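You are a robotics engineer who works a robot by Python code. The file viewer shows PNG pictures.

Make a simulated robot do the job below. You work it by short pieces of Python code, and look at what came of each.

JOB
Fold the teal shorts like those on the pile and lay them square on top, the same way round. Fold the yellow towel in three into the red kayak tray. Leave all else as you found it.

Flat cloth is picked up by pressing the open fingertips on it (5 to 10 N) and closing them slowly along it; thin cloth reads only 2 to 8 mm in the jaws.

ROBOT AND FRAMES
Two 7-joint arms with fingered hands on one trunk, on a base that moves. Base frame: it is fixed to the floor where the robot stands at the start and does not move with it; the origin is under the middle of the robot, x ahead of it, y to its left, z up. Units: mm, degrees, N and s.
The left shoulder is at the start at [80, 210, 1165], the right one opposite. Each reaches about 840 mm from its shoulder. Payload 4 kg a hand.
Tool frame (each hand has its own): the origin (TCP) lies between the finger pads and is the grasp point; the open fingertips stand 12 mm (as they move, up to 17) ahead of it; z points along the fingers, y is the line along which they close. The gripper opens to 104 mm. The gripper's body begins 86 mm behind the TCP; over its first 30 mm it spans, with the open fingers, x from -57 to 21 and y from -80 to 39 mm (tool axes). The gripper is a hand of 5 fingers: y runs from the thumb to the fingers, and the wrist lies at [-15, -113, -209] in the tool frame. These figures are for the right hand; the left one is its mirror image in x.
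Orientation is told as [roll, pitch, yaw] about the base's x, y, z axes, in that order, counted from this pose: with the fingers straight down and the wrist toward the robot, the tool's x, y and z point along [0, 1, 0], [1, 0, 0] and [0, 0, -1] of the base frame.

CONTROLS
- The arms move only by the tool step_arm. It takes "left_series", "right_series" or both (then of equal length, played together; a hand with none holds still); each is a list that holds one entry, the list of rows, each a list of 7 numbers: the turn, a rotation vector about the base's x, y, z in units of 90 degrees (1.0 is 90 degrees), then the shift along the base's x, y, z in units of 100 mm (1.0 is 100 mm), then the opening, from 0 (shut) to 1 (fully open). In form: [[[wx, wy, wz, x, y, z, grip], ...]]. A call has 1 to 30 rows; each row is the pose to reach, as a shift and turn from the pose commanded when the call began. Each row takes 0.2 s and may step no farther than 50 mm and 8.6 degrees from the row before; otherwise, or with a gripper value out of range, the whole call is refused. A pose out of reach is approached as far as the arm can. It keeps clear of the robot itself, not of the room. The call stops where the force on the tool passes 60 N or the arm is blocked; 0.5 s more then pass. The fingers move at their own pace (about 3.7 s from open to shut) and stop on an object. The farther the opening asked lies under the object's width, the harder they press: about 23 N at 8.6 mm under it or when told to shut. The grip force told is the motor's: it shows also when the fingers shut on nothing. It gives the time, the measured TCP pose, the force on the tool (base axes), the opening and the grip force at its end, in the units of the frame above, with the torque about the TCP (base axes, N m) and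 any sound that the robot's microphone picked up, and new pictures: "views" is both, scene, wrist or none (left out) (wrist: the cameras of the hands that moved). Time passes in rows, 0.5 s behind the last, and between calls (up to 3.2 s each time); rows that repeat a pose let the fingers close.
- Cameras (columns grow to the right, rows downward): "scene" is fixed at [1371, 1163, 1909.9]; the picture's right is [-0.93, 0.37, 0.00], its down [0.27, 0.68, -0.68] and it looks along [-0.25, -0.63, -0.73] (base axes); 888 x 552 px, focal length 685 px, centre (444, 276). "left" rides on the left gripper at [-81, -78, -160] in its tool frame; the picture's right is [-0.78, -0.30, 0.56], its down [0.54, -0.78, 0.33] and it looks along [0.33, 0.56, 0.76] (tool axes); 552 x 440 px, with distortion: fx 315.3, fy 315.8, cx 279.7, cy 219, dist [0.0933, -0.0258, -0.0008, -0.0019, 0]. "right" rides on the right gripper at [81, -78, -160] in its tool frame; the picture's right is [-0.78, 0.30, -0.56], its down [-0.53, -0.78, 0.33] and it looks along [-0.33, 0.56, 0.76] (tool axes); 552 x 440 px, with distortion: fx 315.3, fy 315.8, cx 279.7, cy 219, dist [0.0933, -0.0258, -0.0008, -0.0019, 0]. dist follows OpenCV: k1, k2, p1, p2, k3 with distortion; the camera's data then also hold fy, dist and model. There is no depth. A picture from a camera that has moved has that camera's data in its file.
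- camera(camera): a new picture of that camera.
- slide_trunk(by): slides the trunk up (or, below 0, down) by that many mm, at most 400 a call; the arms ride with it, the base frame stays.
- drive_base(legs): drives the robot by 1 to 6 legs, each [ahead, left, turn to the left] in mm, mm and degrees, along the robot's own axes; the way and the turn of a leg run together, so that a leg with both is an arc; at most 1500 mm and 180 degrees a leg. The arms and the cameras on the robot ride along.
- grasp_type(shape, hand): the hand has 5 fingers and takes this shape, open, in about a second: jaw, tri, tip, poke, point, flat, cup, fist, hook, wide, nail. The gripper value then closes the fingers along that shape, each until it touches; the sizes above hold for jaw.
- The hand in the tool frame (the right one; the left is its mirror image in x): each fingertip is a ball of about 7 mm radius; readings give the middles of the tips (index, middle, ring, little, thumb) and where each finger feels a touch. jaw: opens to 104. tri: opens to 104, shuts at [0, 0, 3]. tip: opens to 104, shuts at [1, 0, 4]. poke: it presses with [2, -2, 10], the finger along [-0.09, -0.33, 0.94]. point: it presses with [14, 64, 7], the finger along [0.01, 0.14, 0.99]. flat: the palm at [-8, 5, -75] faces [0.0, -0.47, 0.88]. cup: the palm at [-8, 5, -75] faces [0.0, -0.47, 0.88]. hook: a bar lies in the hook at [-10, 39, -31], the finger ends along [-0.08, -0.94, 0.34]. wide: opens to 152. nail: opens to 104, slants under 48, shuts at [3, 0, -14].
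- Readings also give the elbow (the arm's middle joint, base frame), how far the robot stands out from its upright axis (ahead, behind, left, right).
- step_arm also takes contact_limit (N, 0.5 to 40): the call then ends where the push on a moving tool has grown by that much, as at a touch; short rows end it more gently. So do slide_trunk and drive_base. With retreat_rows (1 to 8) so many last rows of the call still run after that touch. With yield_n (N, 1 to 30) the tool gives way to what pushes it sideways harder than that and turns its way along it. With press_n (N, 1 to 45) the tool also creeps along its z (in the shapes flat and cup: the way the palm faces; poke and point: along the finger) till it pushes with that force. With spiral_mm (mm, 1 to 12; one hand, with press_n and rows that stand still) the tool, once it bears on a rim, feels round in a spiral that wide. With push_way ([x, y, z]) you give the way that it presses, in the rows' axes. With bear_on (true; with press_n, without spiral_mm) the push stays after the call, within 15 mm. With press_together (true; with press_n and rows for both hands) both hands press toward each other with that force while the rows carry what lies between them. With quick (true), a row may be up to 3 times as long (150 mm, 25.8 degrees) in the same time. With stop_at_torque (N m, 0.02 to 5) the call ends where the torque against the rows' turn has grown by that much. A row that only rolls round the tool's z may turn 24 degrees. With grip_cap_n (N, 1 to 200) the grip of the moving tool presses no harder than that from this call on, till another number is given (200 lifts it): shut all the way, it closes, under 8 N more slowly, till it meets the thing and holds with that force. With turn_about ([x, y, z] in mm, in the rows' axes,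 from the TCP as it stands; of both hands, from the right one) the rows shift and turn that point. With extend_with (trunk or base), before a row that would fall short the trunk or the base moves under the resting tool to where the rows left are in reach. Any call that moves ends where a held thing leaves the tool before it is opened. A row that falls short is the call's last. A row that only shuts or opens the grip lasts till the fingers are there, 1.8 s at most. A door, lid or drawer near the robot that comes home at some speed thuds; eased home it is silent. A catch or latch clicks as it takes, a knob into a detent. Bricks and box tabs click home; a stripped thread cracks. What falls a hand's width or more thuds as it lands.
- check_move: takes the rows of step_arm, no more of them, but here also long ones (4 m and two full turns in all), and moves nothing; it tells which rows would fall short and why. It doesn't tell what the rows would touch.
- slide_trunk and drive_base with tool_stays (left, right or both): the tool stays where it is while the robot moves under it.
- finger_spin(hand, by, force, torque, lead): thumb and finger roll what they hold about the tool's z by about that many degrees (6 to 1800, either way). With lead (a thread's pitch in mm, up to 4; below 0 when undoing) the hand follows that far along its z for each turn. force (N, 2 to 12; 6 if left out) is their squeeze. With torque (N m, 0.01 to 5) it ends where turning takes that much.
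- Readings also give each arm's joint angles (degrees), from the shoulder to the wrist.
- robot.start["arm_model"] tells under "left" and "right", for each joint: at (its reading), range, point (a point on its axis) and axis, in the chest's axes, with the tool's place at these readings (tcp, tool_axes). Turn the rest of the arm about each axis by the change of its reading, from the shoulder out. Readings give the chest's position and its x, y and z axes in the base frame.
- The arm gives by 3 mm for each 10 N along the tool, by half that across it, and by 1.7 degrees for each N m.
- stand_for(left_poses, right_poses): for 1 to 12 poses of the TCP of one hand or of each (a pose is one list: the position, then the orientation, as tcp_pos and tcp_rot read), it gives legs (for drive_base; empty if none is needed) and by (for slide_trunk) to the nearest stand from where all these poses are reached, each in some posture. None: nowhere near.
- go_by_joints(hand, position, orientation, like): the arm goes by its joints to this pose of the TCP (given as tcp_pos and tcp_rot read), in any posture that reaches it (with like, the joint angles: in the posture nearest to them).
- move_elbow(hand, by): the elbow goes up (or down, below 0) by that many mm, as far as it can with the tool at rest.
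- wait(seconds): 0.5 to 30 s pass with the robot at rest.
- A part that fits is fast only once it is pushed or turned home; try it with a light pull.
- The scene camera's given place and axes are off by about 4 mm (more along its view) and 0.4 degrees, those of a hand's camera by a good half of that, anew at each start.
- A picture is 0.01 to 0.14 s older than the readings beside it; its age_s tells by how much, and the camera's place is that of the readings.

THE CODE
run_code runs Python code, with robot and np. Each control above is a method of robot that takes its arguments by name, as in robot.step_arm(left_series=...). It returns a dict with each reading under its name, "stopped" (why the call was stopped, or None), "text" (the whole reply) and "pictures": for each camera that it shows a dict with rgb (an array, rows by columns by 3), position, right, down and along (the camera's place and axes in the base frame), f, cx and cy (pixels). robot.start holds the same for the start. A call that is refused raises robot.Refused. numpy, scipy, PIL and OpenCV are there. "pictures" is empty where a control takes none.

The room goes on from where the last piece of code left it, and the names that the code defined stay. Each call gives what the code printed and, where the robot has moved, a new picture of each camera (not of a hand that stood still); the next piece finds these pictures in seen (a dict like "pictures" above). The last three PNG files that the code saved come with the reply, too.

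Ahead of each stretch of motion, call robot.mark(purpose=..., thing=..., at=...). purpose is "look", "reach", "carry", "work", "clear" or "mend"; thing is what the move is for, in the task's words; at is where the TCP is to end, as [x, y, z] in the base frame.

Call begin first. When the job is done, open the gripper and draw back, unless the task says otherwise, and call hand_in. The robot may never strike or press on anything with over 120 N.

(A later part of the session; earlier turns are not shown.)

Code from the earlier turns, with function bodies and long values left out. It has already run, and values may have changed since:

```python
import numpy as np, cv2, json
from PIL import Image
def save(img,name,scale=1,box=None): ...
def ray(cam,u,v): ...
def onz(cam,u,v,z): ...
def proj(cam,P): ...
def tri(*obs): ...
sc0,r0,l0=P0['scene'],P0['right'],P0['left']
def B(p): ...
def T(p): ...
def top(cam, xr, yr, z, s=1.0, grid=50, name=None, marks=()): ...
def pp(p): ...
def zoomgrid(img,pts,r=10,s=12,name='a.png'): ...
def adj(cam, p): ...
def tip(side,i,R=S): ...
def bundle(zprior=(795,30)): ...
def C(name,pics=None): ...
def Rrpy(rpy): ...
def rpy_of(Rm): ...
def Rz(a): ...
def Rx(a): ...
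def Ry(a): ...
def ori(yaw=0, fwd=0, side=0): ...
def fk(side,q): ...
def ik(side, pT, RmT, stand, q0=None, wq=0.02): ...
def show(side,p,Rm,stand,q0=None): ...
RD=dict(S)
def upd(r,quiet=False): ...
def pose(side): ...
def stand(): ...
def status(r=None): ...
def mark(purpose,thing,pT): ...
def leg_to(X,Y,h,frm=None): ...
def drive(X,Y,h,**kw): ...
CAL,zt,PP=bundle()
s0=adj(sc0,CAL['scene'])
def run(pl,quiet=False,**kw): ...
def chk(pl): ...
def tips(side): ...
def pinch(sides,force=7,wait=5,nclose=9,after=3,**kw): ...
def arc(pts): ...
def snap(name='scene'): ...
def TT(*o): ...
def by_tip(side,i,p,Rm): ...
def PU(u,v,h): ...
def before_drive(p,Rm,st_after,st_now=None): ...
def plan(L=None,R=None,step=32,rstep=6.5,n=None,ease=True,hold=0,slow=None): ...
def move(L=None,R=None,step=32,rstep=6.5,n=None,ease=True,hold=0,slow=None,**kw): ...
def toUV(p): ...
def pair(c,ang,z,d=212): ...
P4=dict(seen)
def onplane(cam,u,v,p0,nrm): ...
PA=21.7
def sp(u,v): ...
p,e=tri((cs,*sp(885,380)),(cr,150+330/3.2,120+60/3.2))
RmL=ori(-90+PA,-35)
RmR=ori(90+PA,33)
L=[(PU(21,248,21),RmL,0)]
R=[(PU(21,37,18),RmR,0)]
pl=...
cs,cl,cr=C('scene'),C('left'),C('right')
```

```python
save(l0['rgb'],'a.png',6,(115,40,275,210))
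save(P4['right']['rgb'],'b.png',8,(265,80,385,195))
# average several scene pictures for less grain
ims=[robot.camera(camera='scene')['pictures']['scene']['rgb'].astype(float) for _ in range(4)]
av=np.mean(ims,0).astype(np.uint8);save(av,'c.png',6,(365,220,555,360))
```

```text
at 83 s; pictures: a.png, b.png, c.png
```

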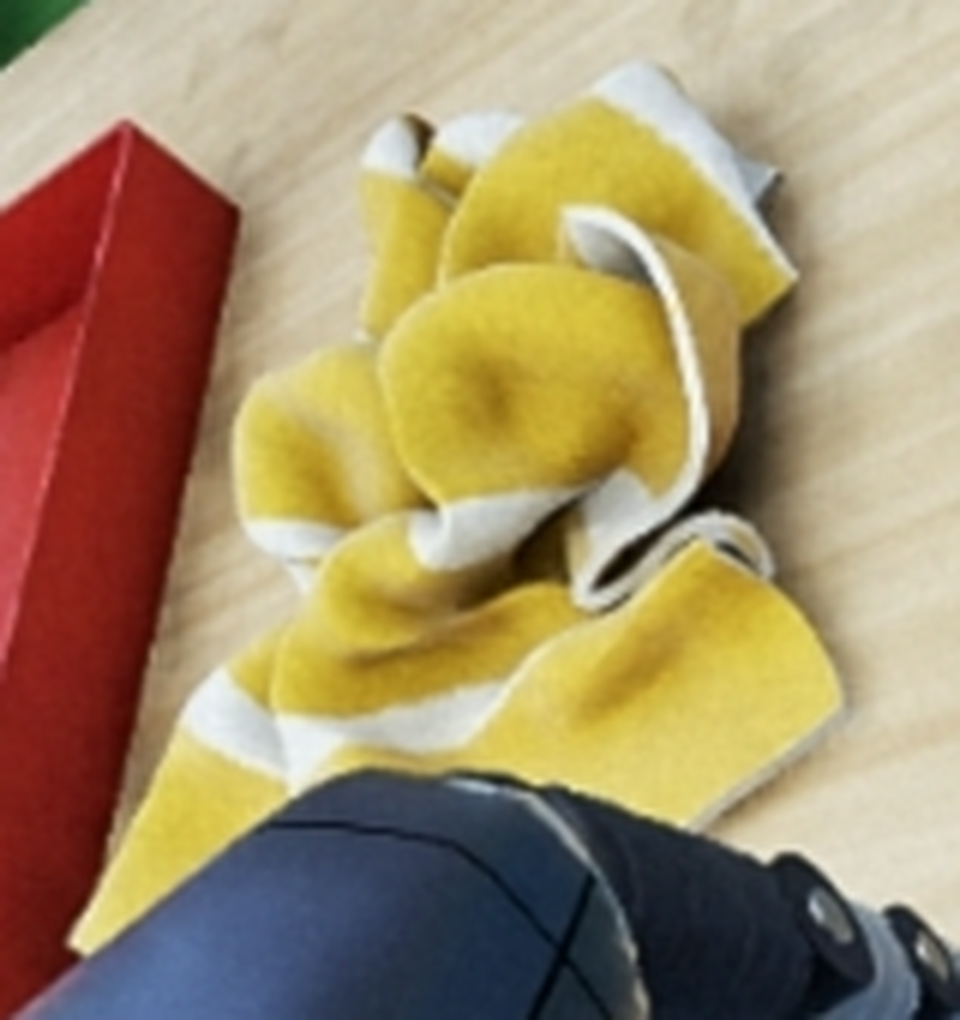

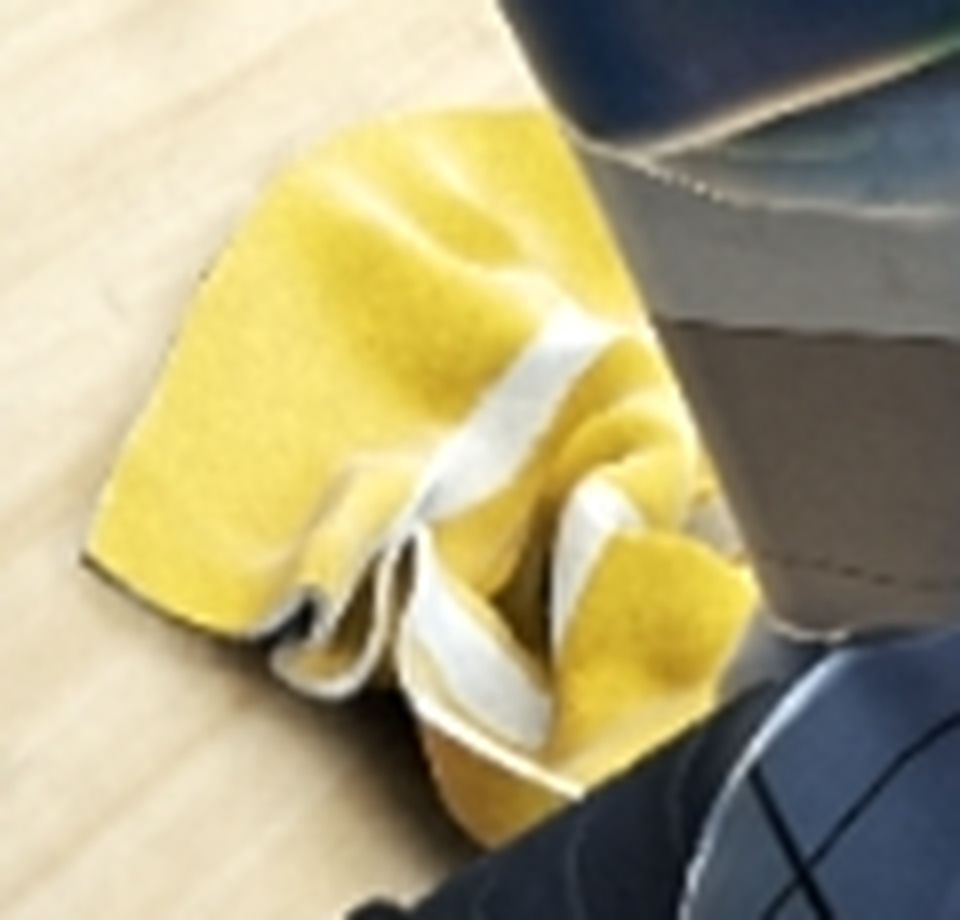

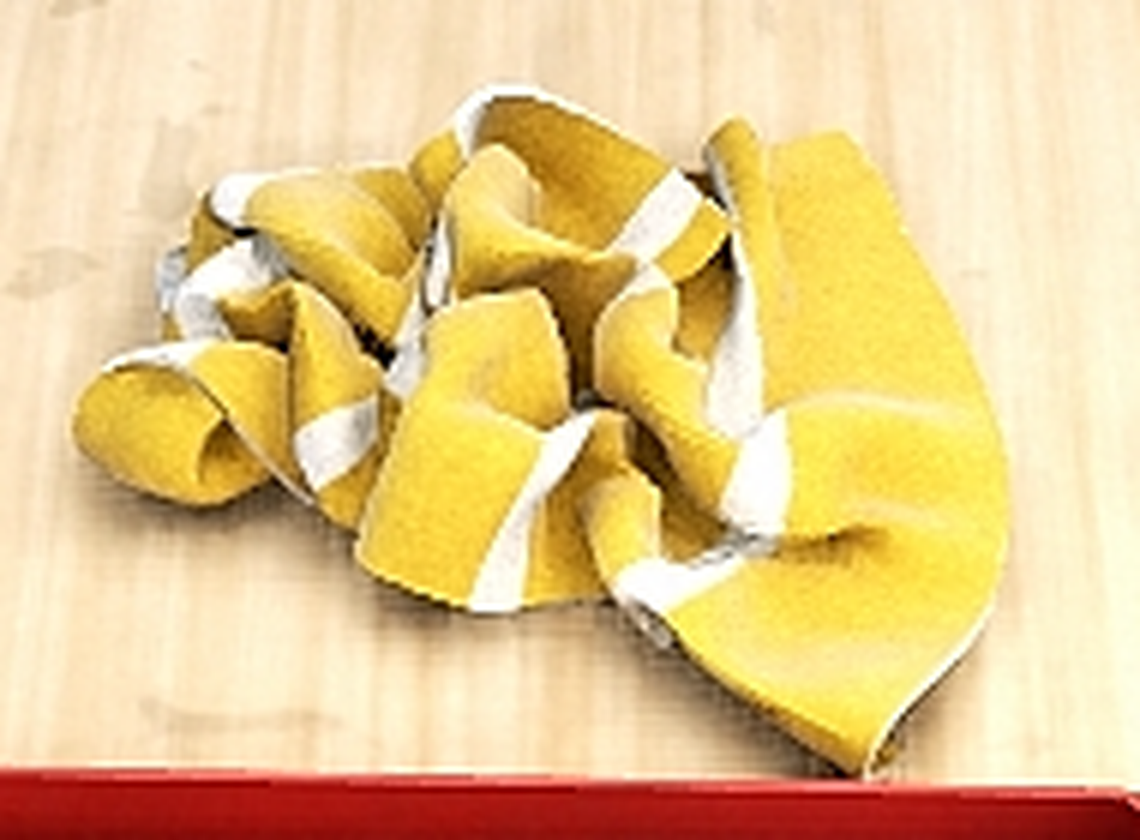

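```python
L0=adj(l0,CAL['left']);R4=adj(P4['right'],CAL['right'])
def a_(u,v): return (115+u/6-.5,40+v/6-.5)
def b_(u,v): return (265+u/8-.5,80+v/8-.5)
def c_(u,v): return (365+u/6-.5,220+v/6-.5)
print('C2',TT((s0,*c_(845,133)),(L0,*a_(840,705)),(R4,*b_(85,555))))
print('C1',TT((s0,*c_(868,772)),(L0,*a_(70,943))))
print('hump',TT((s0,*c_(738,120)),(L0,*a_(705,540)),(R4,*b_(310,590))))
print('tray rim far',TT((s0,320.5,348),(L0,*a_(125,120))))
print('tray foot far',T(onz(L0,*a_(240,210),800)).round(0))
for z in(855,860,865): print(z,[T(onz(s0,u,v,z))[:2].round(0).tolist() for u,v in[(319.5,347.5),(557.5,352),(572.5,498),(294.5,491)]])
print('foot',[T(onz(s0,u,v,800))[:2].round(0).tolist() for u,v in[(299,505),(568,511.5)]])
save(av,'a.png',3.5,(280,335,590,525))
for z in (810,830): print(z,'edge',[T(onz(s0,*c_(u,v),z))[:2].round(0).tolist() for u,v in[(845,133),(910,240),(975,370),(1008,480),(1000,590),(940,680),(868,772)]])
```

```text
C2 (array([699., 450., 804.]), [1.0, 1.1, 0.9])
C1 (array([704., 771., 820.]), [1.3, 1.3])
hump (array([742., 475., 833.]), [0.5, 1.5, 1.3])
tray rim far (array([1070.,  805.,  851.]), [0.3, 0.3])
tray foot far [1069.  803.  800.]
855 [[1071.0, 807.0], [615.0, 805.0], [616.0, 1099.0], [1068.0, 1100.0]]
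860 [[1070.0, 811.0], [616.0, 809.0], [617.0, 1102.0], [1067.0, 1102.0]]
865 [[1069.0, 815.0], [617.0, 813.0], [618.0, 1104.0], [1065.0, 1104.0]]
foot [[1069.0, 1098.0], [616.0, 1097.0]]
810 edge [[699.0, 457.0], [677.0, 514.0], [656.0, 580.0], [647.0, 633.0], [653.0, 684.0], [676.0, 725.0], [702.0, 764.0]]
830 edge [[701.0, 478.0], [679.0, 534.0], [659.0, 599.0], [650.0, 651.0], [656.0, 701.0], [679.0, 741.0], [704.0, 780.0]]
at 83 s; pictures: a.png
```

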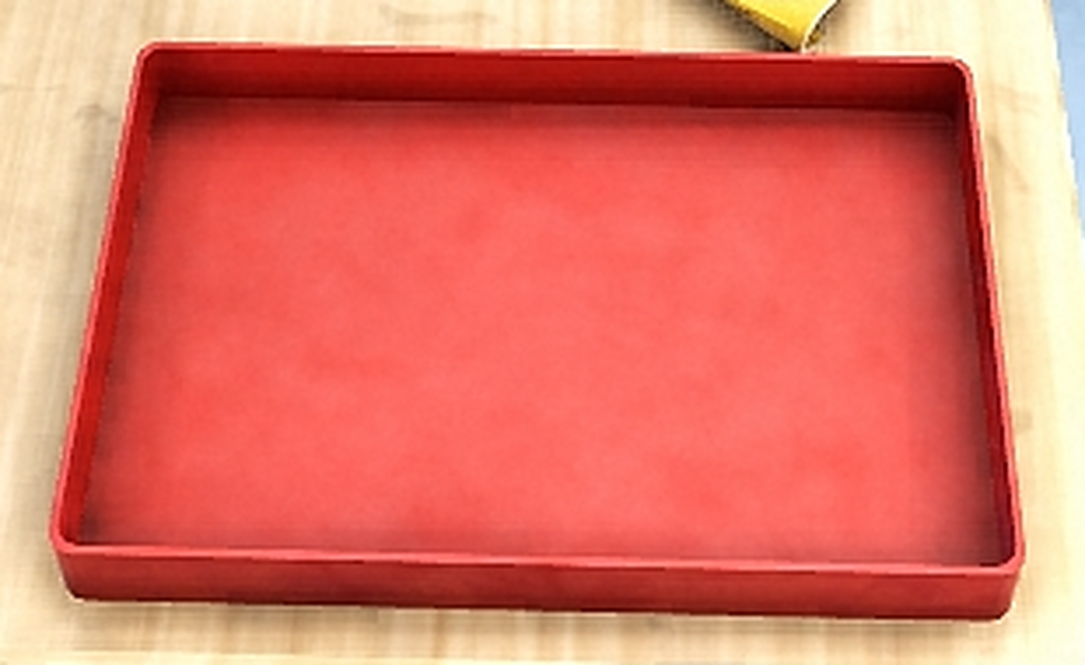

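```python
mark('reach','yellow towel, near corners',(715,475,830))
drive(200,600,0);
```

```text
t 88.5 stopped: None
  left [808.1 619.6 958.6] rpy [  0.    5.  -39.5] F [-0.9  0.9  0.5] w 54.0 gf 0.0 q [ 11.  74. -59.  64.  59. -77.   4.] elb [ 549.  899. 1073.]
  right [655.5 475.2 957.7] rpy [  0.4 -10.1 115.4] F [1.3 0.7 0.8] w 53.8 gf 0.0 q [ 42.  73. -71.  73. 115. -98. -80.] elb [ 477.  204. 1073.]
  stand (np.float64(196.1), np.float64(616.3), 0.4, 1164.8)
at 89 s; pictures: scene, right, left
```

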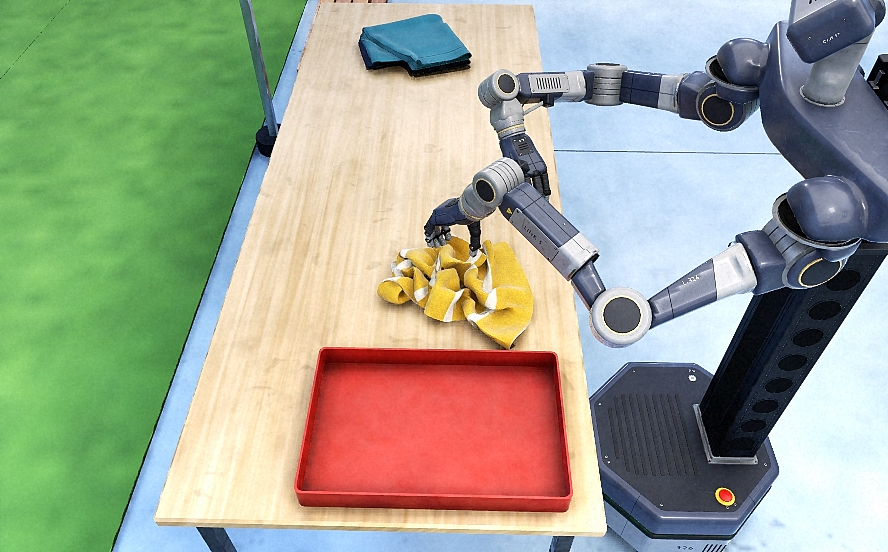

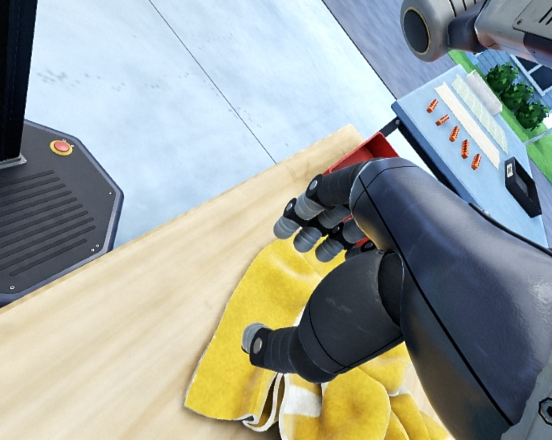

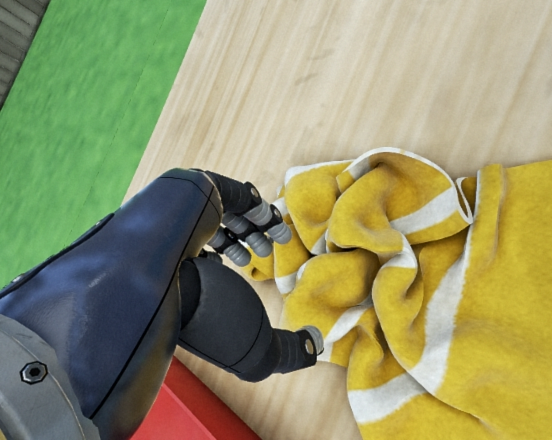

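```python
L=[((750,715,940),ori(-33,0),50),((700,780,895),ori(-25,0),46)];R=[((675,445,930),ori(65,5),48),((700,452,875),ori(18,0),42)]
pl=plan(L,R,step=36,rstep=7.5);r=chk(pl)
if 'every row' in r['text']:
    mark('reach','yellow towel, near corners',(705,475,815))
    run(pl)
```

```text
[15, 15] every row is in reach
left fingertips at the last pose, as now bent (base frame): [[967.0, 419.0, 891.0], [979.0, 430.0, 891.0], [993.0, 441.0, 895.0], [1005.0, 449.0, 907.0], [925.0, 474.0, 892.0]]
right fingertips at the last pose, as now bent (base frame): [[855.0, 149.0, 871.0], [854.0, 132.0, 871.0], [853.0, 115.0, 875.0], [854.0, 100.0, 887.0], [786.0, 149.0, 872.0]]
t 92.7 stopped: None
  left [700.7 781.  894.9] rpy [ -0.1  -0.2 -25.2] F [-0.4 -1.   0.5] w 46.1 gf 0.1 q [ 51.  49. -68. 105.  44. -80.  10.] elb [ 396. 1009.  961.]
  right [699.3 453.1 875.7] rpy [-0.3  0.2 18.1] F [ 0.5 -0.5  2.2] w 42.0 gf 0.1 q [ 56.  63. -87. 106.  46. -68.  32.] elb [ 409.  174. 1029.]
  stand (np.float64(196.2), np.float64(616.4), 0.4, 1164.3)
   left joints allow a turn about the tool's z of : [180.0, -70.0]
   right joints allow a turn about the tool's z of : [140.0, -190.0]
at 93 s; pictures: scene, right, left
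```

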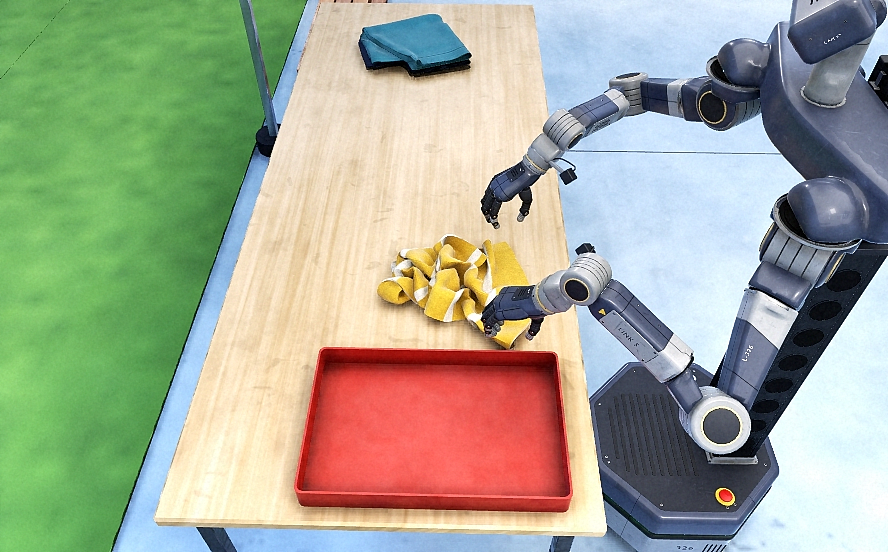

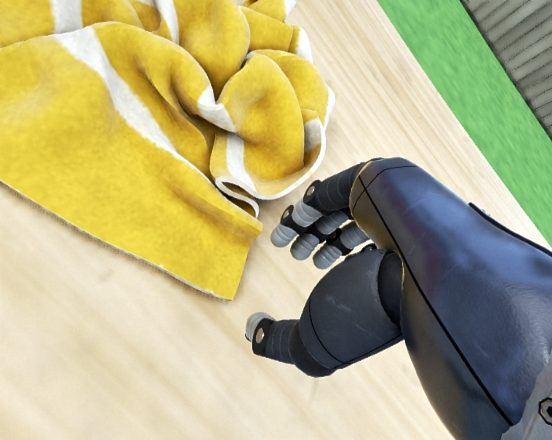

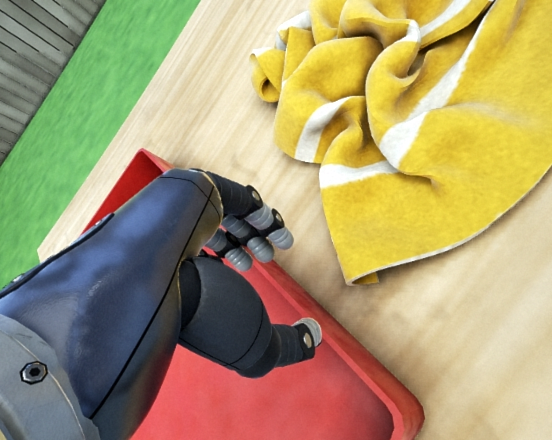

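```python
P7=dict(seen);cs,cl,cr=C('scene'),C('left'),C('right')
save(seen['left']['rgb'],'a.png',5,(300,150,500,310))
a=top(cl,(620,820),(600,830),815,2.6,20);b=top(cr,(620,820),(400,630),806,2.6,20)
Image.fromarray(np.hstack([a,b])).save('b.png')
print('C1 bend',TT((s0,*c_(868,772)),(L0,*a_(70,943)),(cl,347,284)))
print('C1 tip',TT((s0,*c_(900,752)),(cl,378,282)))
print('C2',TT((s0,*c_(845,133)),(cr,232,300)))
print('hump',TT((s0,*c_(738,120)),(cr,262,226)))
# edge heights: intersect the left-camera edge with the scene edge
E_s=np.array([c_(u,v) for u,v in[(975,370),(1008,480),(1003,560),(990,610),(940,675),(900,720),(872,765)]])
def curve_tri(cam1,px,cam2,poly,zr=(795,880)):
    zs=np.arange(zr[0],zr[1],0.5);P=np.array([onz(cam1,*px,z) for z in zs]);uv=proj(cam2,P)
    t=np.linspace(0,1,40)[:,None];D=np.vstack([poly[i]*(1-t)+poly[i+1]*t for i in range(len(poly)-1)])
    d=np.linalg.norm(uv[:,None]-D[None],axis=2).min(1);i=d.argmin();return T(P[i]).round(0),d[i].round(1)
for px in[(362,275),(390,265),(430,254),(470,239),(510,208)]: print(px,curve_tri(cl,px,s0,E_s))
```

```text
C1 bend (array([704., 769., 819.]), [2.1, 1.4, 1.7])
C1 tip (array([691., 752., 805.]), [0.1, 0.1])
C2 (array([699., 448., 803.]), [1.3, 1.3])
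hump (array([743., 477., 836.]), [1.5, 1.5])
(362, 275) (array([695., 754., 828.]), np.float64(1.5))
(390, 265) (array([664., 737., 879.]), np.float64(0.1))
(430, 254) (array([661., 717., 844.]), np.float64(0.1))
(470, 239) (array([656., 691., 812.]), np.float64(0.0))
(510, 208) (array([650., 660., 808.]), np.float64(0.1))
at 93 s; pictures: a.png, b.png
```

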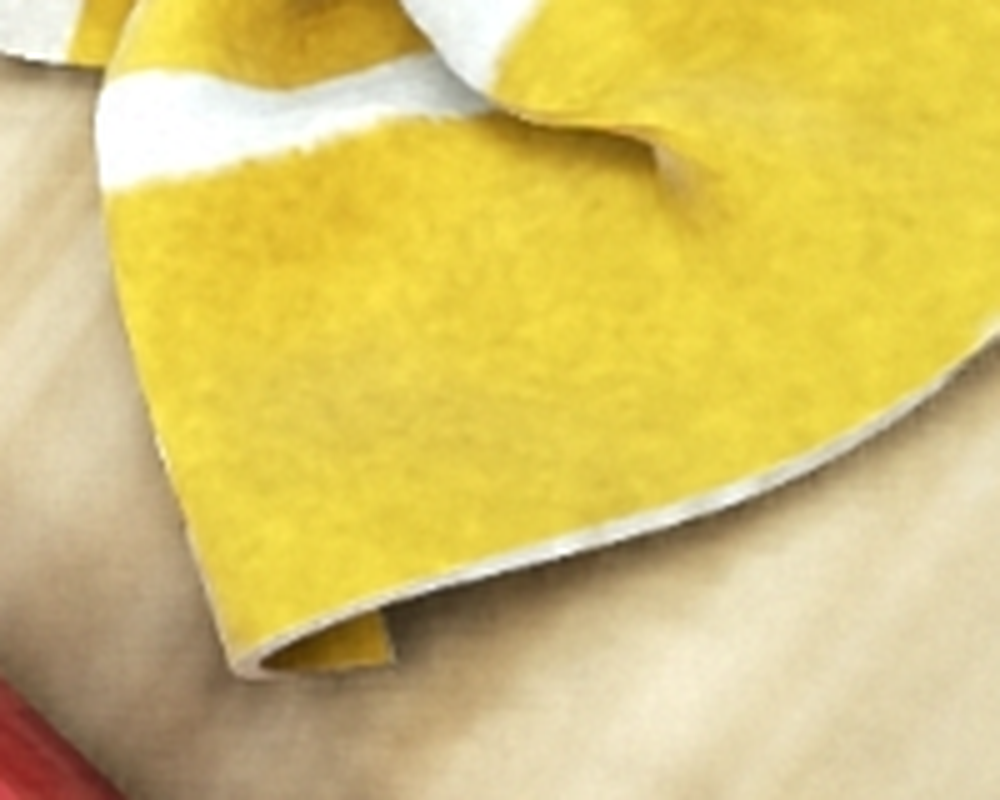

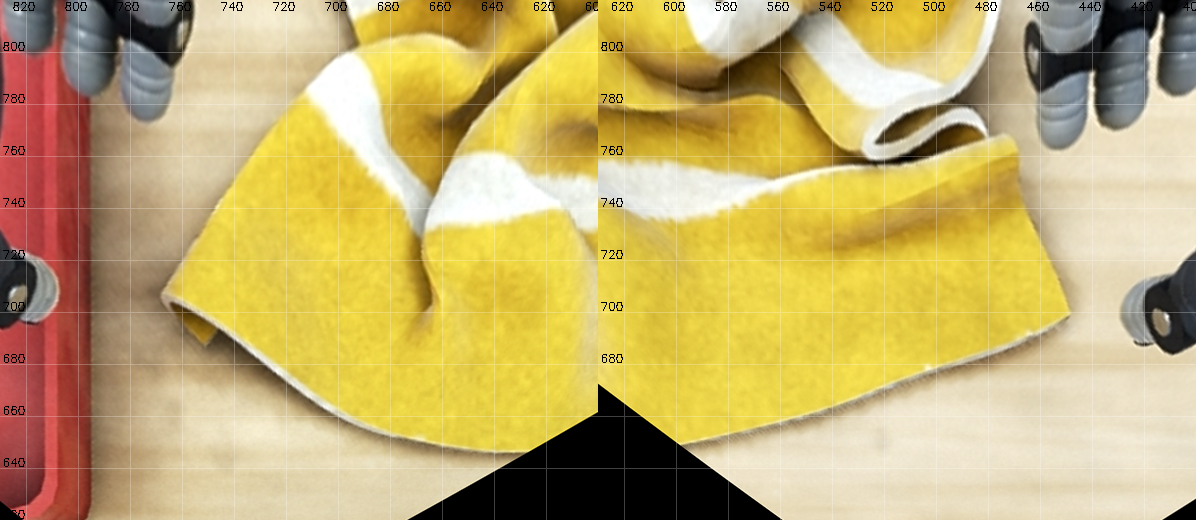

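```python
print('stripe',TT((s0,*c_(668,612)),(cl,321,187)))
def dirn(a): return np.array([np.cos(np.radians(a)),np.sin(np.radians(a)),0])
def Z(z): return np.array([0,0,z],float)
def thumb_at(p,Rm,w): return np.array(p,float)-Rm@np.array([0,-(w/2+7.5),3.0])
EL=np.array([686,740,0.]);nL=dirn(-27);RmL=ori(-22,32)
ER=np.array([689,478,0.]);nR=dirn(18);RmR=ori(18,35)
L=[(thumb_at(EL-22*nL+Z(850),RmL,42),ori(-23,22),42),(thumb_at(EL-20*nL+Z(818),RmL,42),RmL,42),(thumb_at(EL-12*nL+Z(809.5),RmL,42),RmL,42),(thumb_at(EL+5*nL+Z(809.5),RmL,42),RmL,42)]
R=[(thumb_at(ER+0*nR+Z(845),RmR,44),ori(18,24),44),(thumb_at(ER+6*nR+Z(826),RmR,44),RmR,44),(thumb_at(ER+8*nR+Z(818),RmR,44),RmR,44),(thumb_at(ER+8*nR+Z(813),RmR,44),RmR,44)]
pl=plan(L,R,step=20,rstep=6,slow=[1,1,2,2]);r=chk(pl)
if 'every row' in r['text']:
    mark('reach','yellow towel, near corners',L[-1][0])
    run(pl);print(tips('left').round(0),tips('right').round(0))
```

```text
stripe (array([770., 715., 833.]), [1.1, 1.1])
[11, 11] every row is in reach
left fingertips at the last pose, as now bent (base frame): [[954.0, 373.0, 840.0], [965.0, 385.0, 840.0], [976.0, 397.0, 844.0], [983.0, 411.0, 855.0], [920.0, 414.0, 808.0]]
right fingertips at the last pose, as now bent (base frame): [[877.0, 174.0, 845.0], [876.0, 157.0, 845.0], [873.0, 140.0, 848.0], [866.0, 126.0, 859.0], [829.0, 172.0, 813.0]]
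t 95.2 stopped: None
  left [710.6 729.3 827.2] rpy [  0.  -31.7 -21.7] F [-2.3  0.1  0.9] w 42.0 gf 0.1 q [  88.   22. -108.  105.   17.  -28.    4.] elb [255. 946. 890.]
  right [718.4 487.5 832. ] rpy [  0.2 -35.   18.1] F [-0.6 -1.2  3. ] w 43.4 gf 0.0 q [  85.   32. -113.  105.   -6.  -23.   38.] elb [271. 238. 916.]
  stand (np.float64(196.2), np.float64(616.4), 0.4, 1165.2)
   left_touch : [None, None, None, None, [-4.1, -32.7, 12.4]]
   left joints allow a turn about the tool's z of : [310.0, -120.0]
   right joints allow a turn about the tool's z of : [120.0, -310.0]
[[732. 715. 839.]
 [738. 730. 840.]
 [743. 745. 842.]
 [745. 760. 853.]
 [689. 737. 809.]] [[741. 501. 845.]
 [747. 485. 845.]
 [750. 468. 849.]
 [750. 452. 860.]
 [696. 481. 813.]]
at 95 s; pictures: scene, right, left
```

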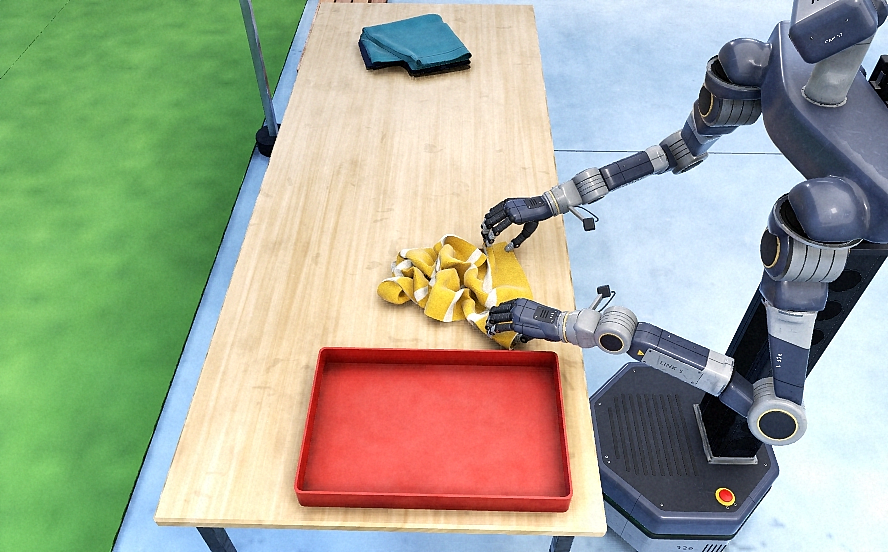

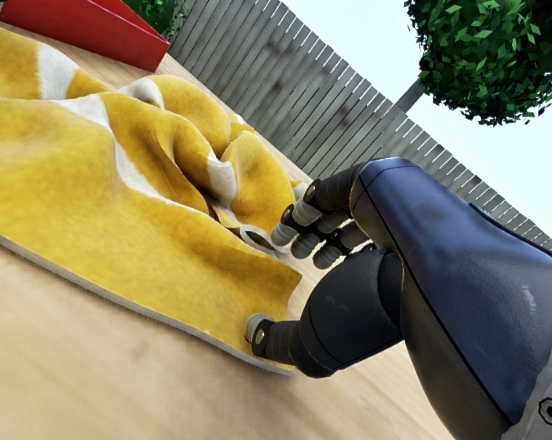

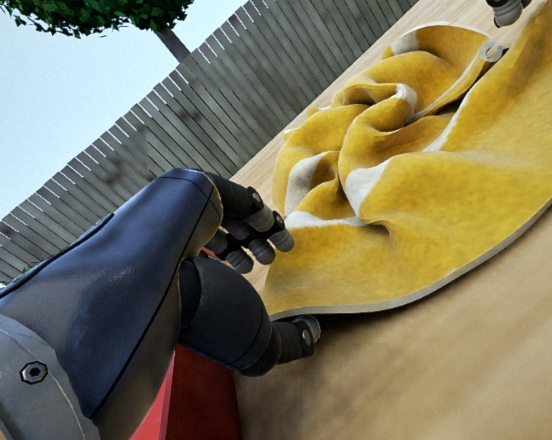

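```python
p,_=pose('left')
move(L=[(p+3*nL+Z(1),None,21),(p+6*nL+Z(3),None,0)],n=8,ease=False,hold=2)
t0=tips('right')[4];t0[2]=810.5
R=[(thumb_at(t0,ori(18,35),44),ori(18,35),44),(thumb_at(t0-20*nR,ori(18,32),44),ori(18,32),44),(thumb_at(t0-45*nR,ori(17,18),44),ori(17,18),44),(thumb_at(t0-62*nR,ori(15,0),44),ori(15,0),44)]
pl=plan(R=R,step=8,rstep=5,hold=2)
mark('work','yellow towel, right corner',R[-1][0])
run(pl,press_n=5,push_way=[0,0,-1]);print(tips('right').round(0))
```

```text
t 99.1 stopped: None
  left [716.5 726.  829.9] rpy [  0.  -31.8 -21.7] F [-1.5  0.5 -0.2] w 4.3 gf 23.1 q [  85.   21. -105.  104.   17.  -29.    4.] elb [262. 941. 887.]
  right [718.5 487.4 832. ] rpy [  0.2 -35.   18.1] F [-0.6 -1.   3.1] w 44.2 gf 0.1 q [  85.   32. -113.  105.   -6.  -24.   38.] elb [271. 238. 916.]
  stand (np.float64(196.2), np.float64(616.4), 0.4, 1165.1)
   left_mean force : [-1.16, 0.98, -0.15]
   right_mean force : [-0.99, -0.67, 3.15]
   left joints allow a turn about the tool's z of : [310.0, -120.0]
t 102.3 stopped: None
  left [716.5 725.9 830.5] rpy [  0.  -31.8 -21.7] F [-1.5  0.3 -0.3] w 2.2 gf 22.7 q [  85.   21. -105.  105.   17.  -30.    4.] elb [262. 941. 887.]
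  right [665.3 469.5 815.6] rpy [-0.  -0.1 14.9] F [ 0.9 -1.   2.9] w 45.4 gf 0.0 q [ 61.  50. -96. 109.  29. -67.  36.] elb [370. 197. 972.]
  stand (np.float64(196.2), np.float64(616.4), 0.4, 1165.1)
   left_mean force : [-1.33, 0.91, -0.25]
   right_mean force : [0.23, -1.19, 2.67]
   right joints allow a turn about the tool's z of : [70.0, -200.0]
[[691. 483. 812.]
 [696. 467. 811.]
 [701. 450. 816.]
 [707. 436. 827.]
 [635. 462. 813.]]
at 102 s; pictures: scene, right, left
```

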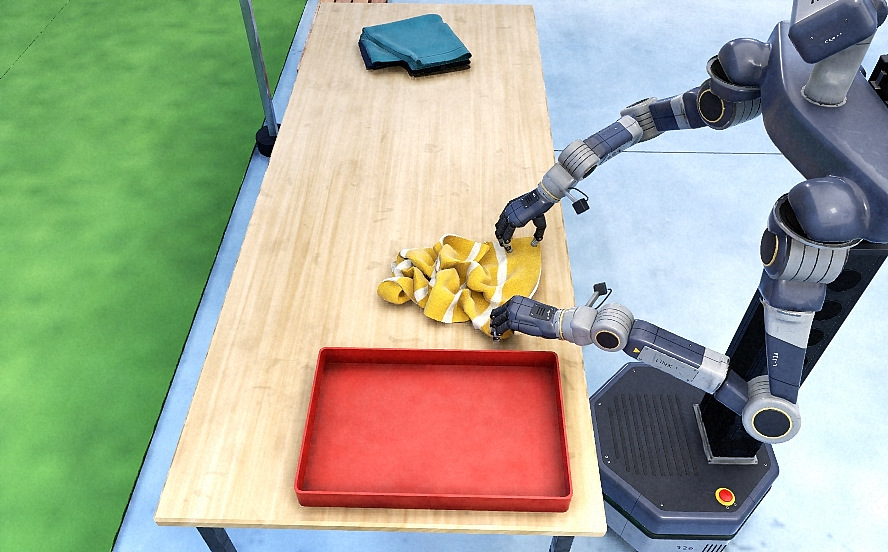

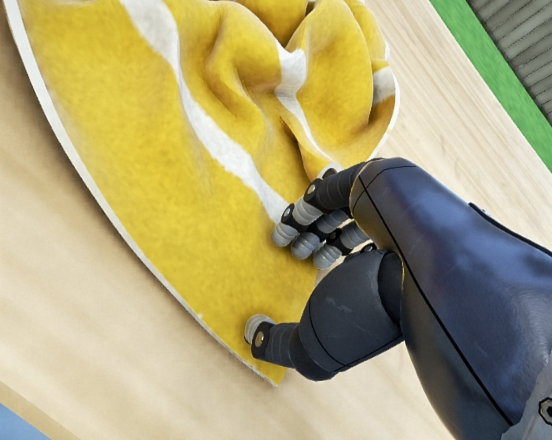

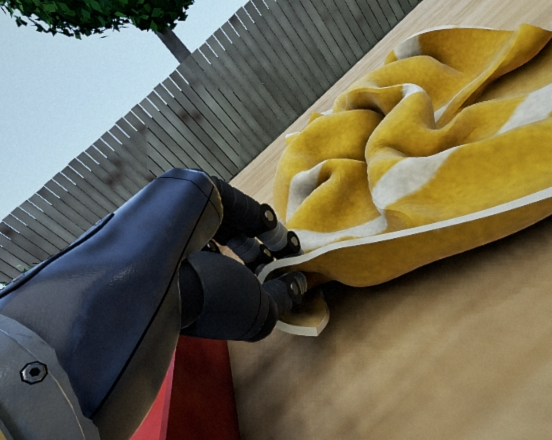

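```python
mark('reach','yellow towel, right corner',pose('right')[0])
r=pinch(['right'],force=7,wait=2,nclose=9,after=2)
```

```text
t 107.3 stopped: None
  left [716.2 726.1 830.5] rpy [  0.  -31.8 -21.7] F [-1.5 -0.1  0. ] w 2.2 gf 23.3 q [  85.   21. -105.  104.   17.  -30.    4.] elb [262. 941. 887.]
  right [665.9 469.5 813.7] rpy [ 0.  -0.4 15. ] F [0.5 0.  7.3] w 10.6 gf 22.8 q [ 61.  49. -96. 109.  28. -66.  36.] elb [368. 197. 971.]
  stand (np.float64(196.2), np.float64(616.4), 0.4, 1165.2)
   left_mean force : [-1.39, 0.64, -0.01]
   right_mean force : [0.54, -1.1, 6.58]
   right joints allow a turn about the tool's z of : [70.0, -200.0]
at 107 s; pictures: scene, right
```

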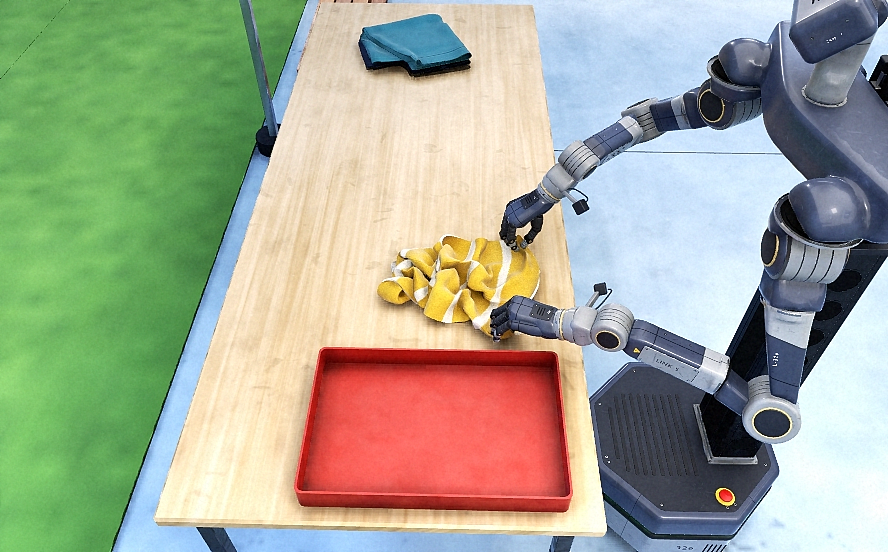

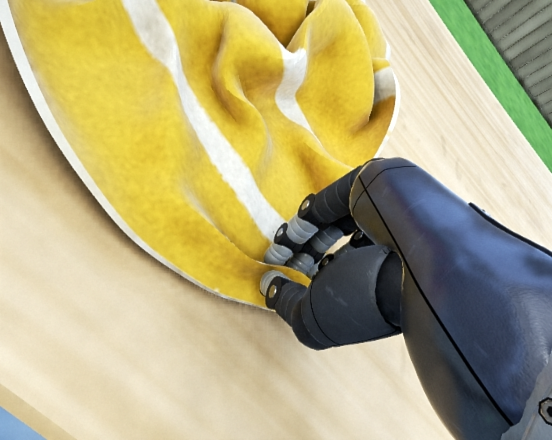

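```python
L=[((714,727,880),ori(-15,28),0),((725,722,990),ori(-6,26),0),((765,712,1110),ori(0,27),0),((800,708,1215),ori(0,30),0)]
R=[((675,466,860),ori(12,3),0),((712,452,955),ori(5,12),0),((765,438,1070),ori(0,22),0),((800,434,1172),ori(0,28),0)]
pl=plan(L,R,step=28);r=chk(pl)
if 'every row' in r['text']:
    mark('work','yellow towel, lift and open it',(800,434,1472))
    run(pl)
    im=snap();save(im['rgb'],'a.png',2.5,(350,0,750,380))
    if RD['left_gripper_width']>1 and RD['right_gripper_width']>2:
        upd(robot.slide_trunk(by=295))
```

```text
[16, 16] every row is in reach
left fingertips at the last pose, as now bent (base frame): [[1017.0, 329.0, 1216.0], [1023.0, 350.0, 1217.0], [1025.0, 366.0, 1216.0], [1027.0, 383.0, 1228.0], [1010.0, 340.0, 1213.0]]
right fingertips at the last pose, as now bent (base frame): [[919.0, 89.0, 1173.0], [912.0, 74.0, 1173.0], [902.0, 61.0, 1173.0], [892.0, 48.0, 1185.0], [902.0, 93.0, 1168.0]]
t 110.9 stopped: None
  left [ 801.   707.6 1214.9] rpy [  0.1 -30.   -0.2] F [-1.2 -0.8 -2.2] w 2.2 gf 23.2 q [ 12.  81. -37.  94.  18. -98.  36.] elb [ 556.  901. 1101.]
  right [ 800.5  432.9 1170.1] rpy [  0.3 -27.7  -0.4] F [-0.1 -0.1 -0.4] w 2.6 gf 23.3 q [ 40.  85. -53. 100.  40. -83.  44.] elb [ 492.  202. 1124.]
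  stand (np.float64(196.2), np.float64(616.4), 0.4, 1164.2)
   left joints allow a turn about the tool's z of : [140.0, -40.0]
   right joints allow a turn about the tool's z of : [80.0, -140.0]
t 116.0 stopped: None
  left [ 801.8  707.8 1508.9] rpy [ -0.  -30.   -0.1] F [-0.4 -0.7 -1.9] w 2.2 gf 22.8 q [ 12.  81. -38.  94.  18. -97.  36.] elb [ 555.  904. 1397.]
  right [ 800.7  433.5 1463.5] rpy [  0.3 -27.7  -0.4] F [-0.4  0.8  0.8] w 2.6 gf 22.5 q [ 41.  85. -54. 101.  40. -83.  44.] elb [ 491.  202. 1419.]
  stand (np.float64(196.2), np.float64(616.4), 0.4, 1458.1)
at 116 s; pictures: scene, right, left, a.png
```

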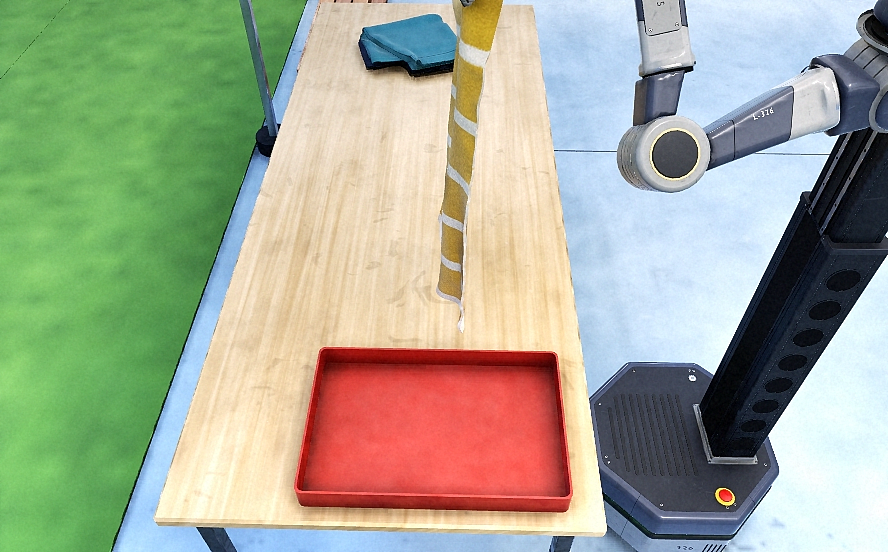

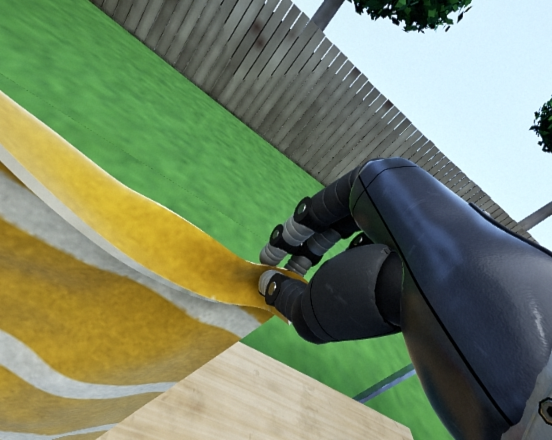

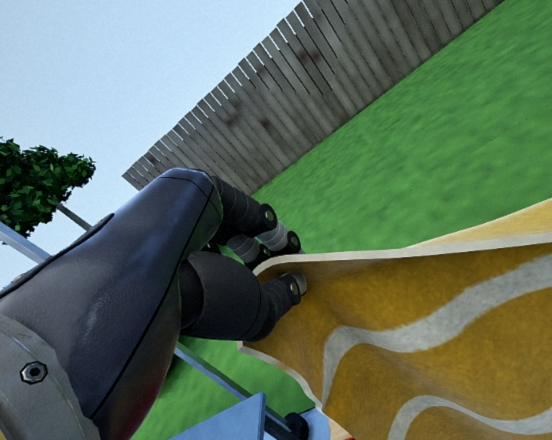

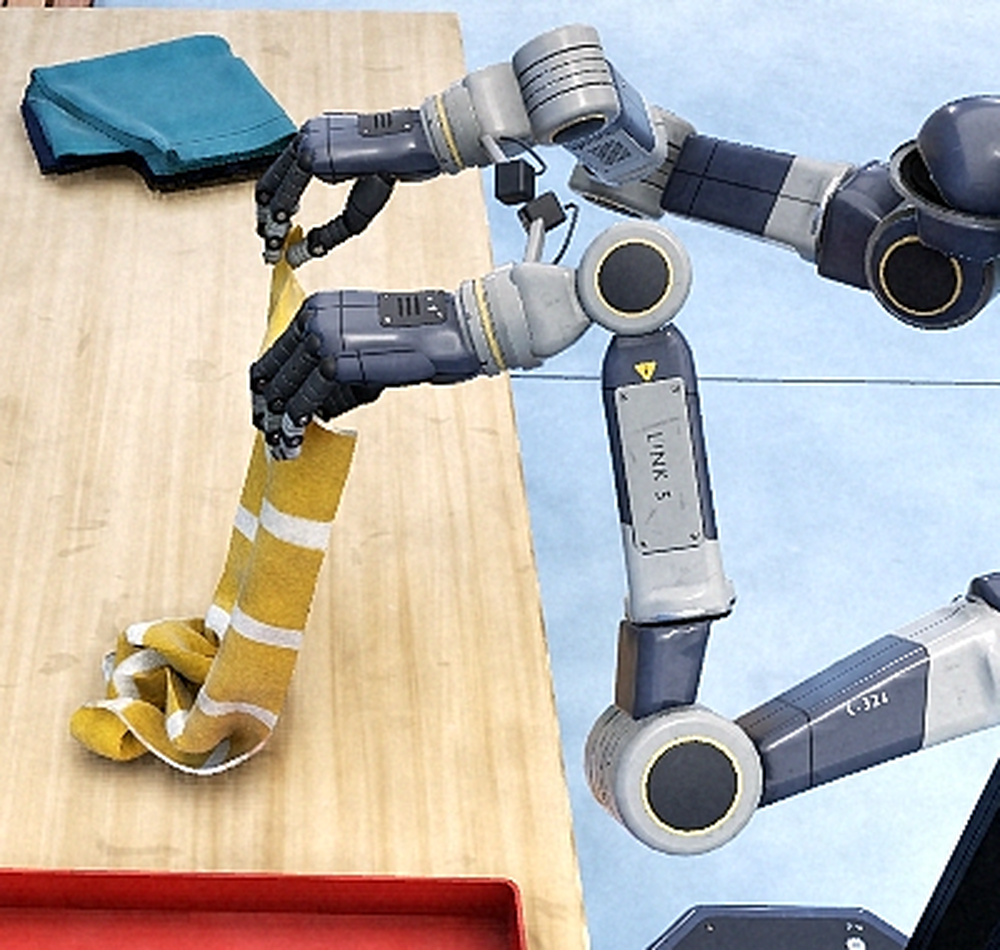

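```python
P8=dict(seen);cs,cl,cr=C('scene'),C('left'),C('right')
im=cs['rgb']
a=np.array(Image.fromarray(im).crop((420,0,520,175)).resize((600,1050),Image.LANCZOS));b=np.array(Image.fromarray(im).crop((410,170,510,345)).resize((600,1050),Image.LANCZOS))
Image.fromarray(np.hstack([a,b])).save('a.png')
for nm,(u,v) in dict(tip=(461,333),b2=(437,295),b3=(461,303),s1=(488,58),s2=(477,129),s3=(470,190),s4=(465,227),s5=(462,268)).items():
    o,d=ray(cs,u,v);o=T(o);d=T(d)
    print(nm,[ (o+d*(Y-o[1])/d[1]).round(0).tolist() for Y in(410,600,720,760)])
```

```text
tip [[794.0, 410.0, 410.0], [797.0, 600.0, 648.0], [799.0, 720.0, 799.0], [800.0, 760.0, 850.0]]
b2 [[860.0, 410.0, 567.0], [852.0, 600.0, 781.0], [848.0, 720.0, 916.0], [846.0, 760.0, 961.0]]
b3 [[796.0, 410.0, 537.0], [799.0, 600.0, 755.0], [801.0, 720.0, 894.0], [801.0, 760.0, 940.0]]
s1 [[760.0, 410.0, 1246.0], [768.0, 600.0, 1351.0], [773.0, 720.0, 1418.0], [775.0, 760.0, 1440.0]]
s2 [[774.0, 410.0, 1085.0], [781.0, 600.0, 1217.0], [784.0, 720.0, 1300.0], [786.0, 760.0, 1327.0]]
s3 [[784.0, 410.0, 923.0], [789.0, 600.0, 1080.0], [792.0, 720.0, 1179.0], [793.0, 760.0, 1212.0]]
s4 [[793.0, 410.0, 810.0], [796.0, 600.0, 985.0], [798.0, 720.0, 1096.0], [799.0, 760.0, 1133.0]]
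s5 [[797.0, 410.0, 671.0], [799.0, 600.0, 868.0], [801.0, 720.0, 993.0], [801.0, 760.0, 1034.0]]
at 116 s; pictures: a.png
```

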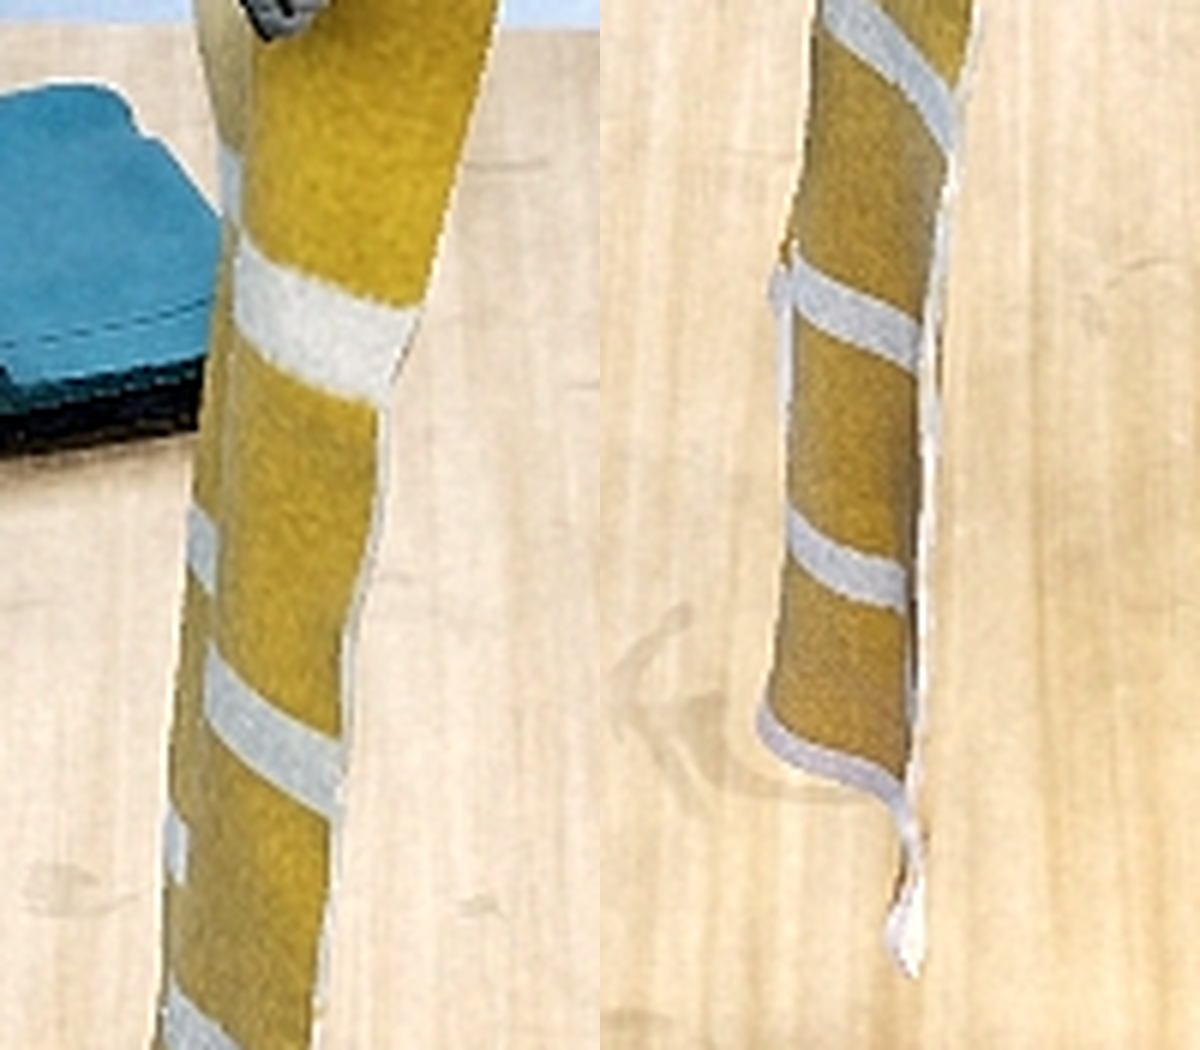

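```python
ql=RD['left_joint angles'];qr=RD['right_joint angles']
XL,XR=721,995
PATH=[(640,1465,28),(780,1355,28),(850,1240,28),(950,1125,28),(1065,1015,28),(980,915,15),(865,825,0)]
def scan(st,pts,verbose=False):
    a,b=ql,qr;out=[]
    for Y,z,pt in pts:
        a,e1,p1=ik('left',(XL,Y,z),ori(90,pt),st,a);b,e2,p2=ik('right',(XR,Y,z-25),ori(90,pt),st,b)
        out.append((round(e1),round(e2)))
        if verbose: print(Y,z,a.round(0),p1[3].round(0),round(e1),'|',b.round(0),p2[3].round(0),round(e2))
    return out
for st in[(460,200,55,1458),(470,280,55,1458),(470,350,55,1400),(470,350,65,1400),(470,450,55,1300),(470,520,55,1250),(470,560,60,1165),(470,620,50,1165)]:
    print(st,scan(st,PATH))
scan((470,270,58,1458),PATH[:3],True);scan((470,540,58,1200),PATH[2:],True);
```

```text
(460, 200, 55, 1458) [(0, 0), (0, 0), (0, 17), (0, 120), (80, 254), (75, 235), (68, 208)]
(470, 280, 55, 1458) [(56, 0), (0, 0), (0, 0), (0, 54), (24, 185), (26, 172), (27, 152)]
(470, 350, 55, 1400) [(112, 0), (0, 0), (0, 0), (0, 0), (0, 107), (0, 93), (0, 75)]
(470, 350, 65, 1400) [(90, 0), (0, 0), (0, 0), (0, 0), (0, 75), (0, 64), (0, 50)]
(470, 450, 55, 1300) [(189, 0), (89, 0), (6, 0), (0, 0), (0, 2), (0, 0), (0, 0)]
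(470, 520, 55, 1250) [(25, 0), (0, 0), (0, 0), (0, 0), (0, 0), (0, 0), (0, 0)]
(470, 560, 60, 1165) [(67, 0), (0, 0), (0, 0), (0, 0), (0, 0), (0, 0), (0, 0)]
(470, 620, 50, 1165) [(100, 0), (0, 0), (0, 0), (0, 0), (0, 0), (0, 0), (0, 0)]
640 1465 [  -3.  122.  -93.   93.   65. -113.  111.] [ 463.  666. 1618.] 45 | [ 49.  70. -36.  88.  74. -75. -13.] [ 963.  255. 1340.] 0
780 1355 [   4.  111. -107.   89.   53. -102.  113.] [ 444.  702. 1573.] 0 | [ 32.  65. -43.  66.  66. -54. -22.] [ 933.  329. 1318.] 0
850 1240 [   6.   98. -118.   80.   41.  -88.  118.] [ 447.  721. 1507.] 0 | [ 19.  61. -41.  42.  73. -39. -42.] [ 896.  377. 1302.] 0
850 1240 [  -5.  122.  -86.   94.   65. -113.  110.] [ 469.  934. 1358.] 87 | [ 54.  71. -29.  92.  79. -84. -12.] [ 967.  503. 1088.] 0
950 1125 [  -7.  118. -106.   94.   65. -113.  122.] [ 483.  932. 1347.] 0 | [ 45.  59. -39.  86.  67. -67. -20.] [ 933.  540. 1032.] 0
1065 1015 [   1.  106. -120.   87.   50.  -94.  123.] [ 464.  972. 1291.] 0 | [ 29.  57. -42.  61.  65. -47. -32.] [ 906.  602. 1023.] 0
980 915 [  -4.   94. -119.   88.   53.  -94.  131.] [ 492.  970. 1232.] 0 | [ 39.  47. -48.  68.  59. -55. -32.] [891. 551. 986.] 0
865 825 [ -11.   82. -116.   86.   56.  -90.  139.] [ 521.  949. 1166.] 0 | [ 52.  37. -54.  74.  50. -66. -35.] [861. 496. 955.] 0
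at 116 s; pictures: none, as the robot has not moved
```

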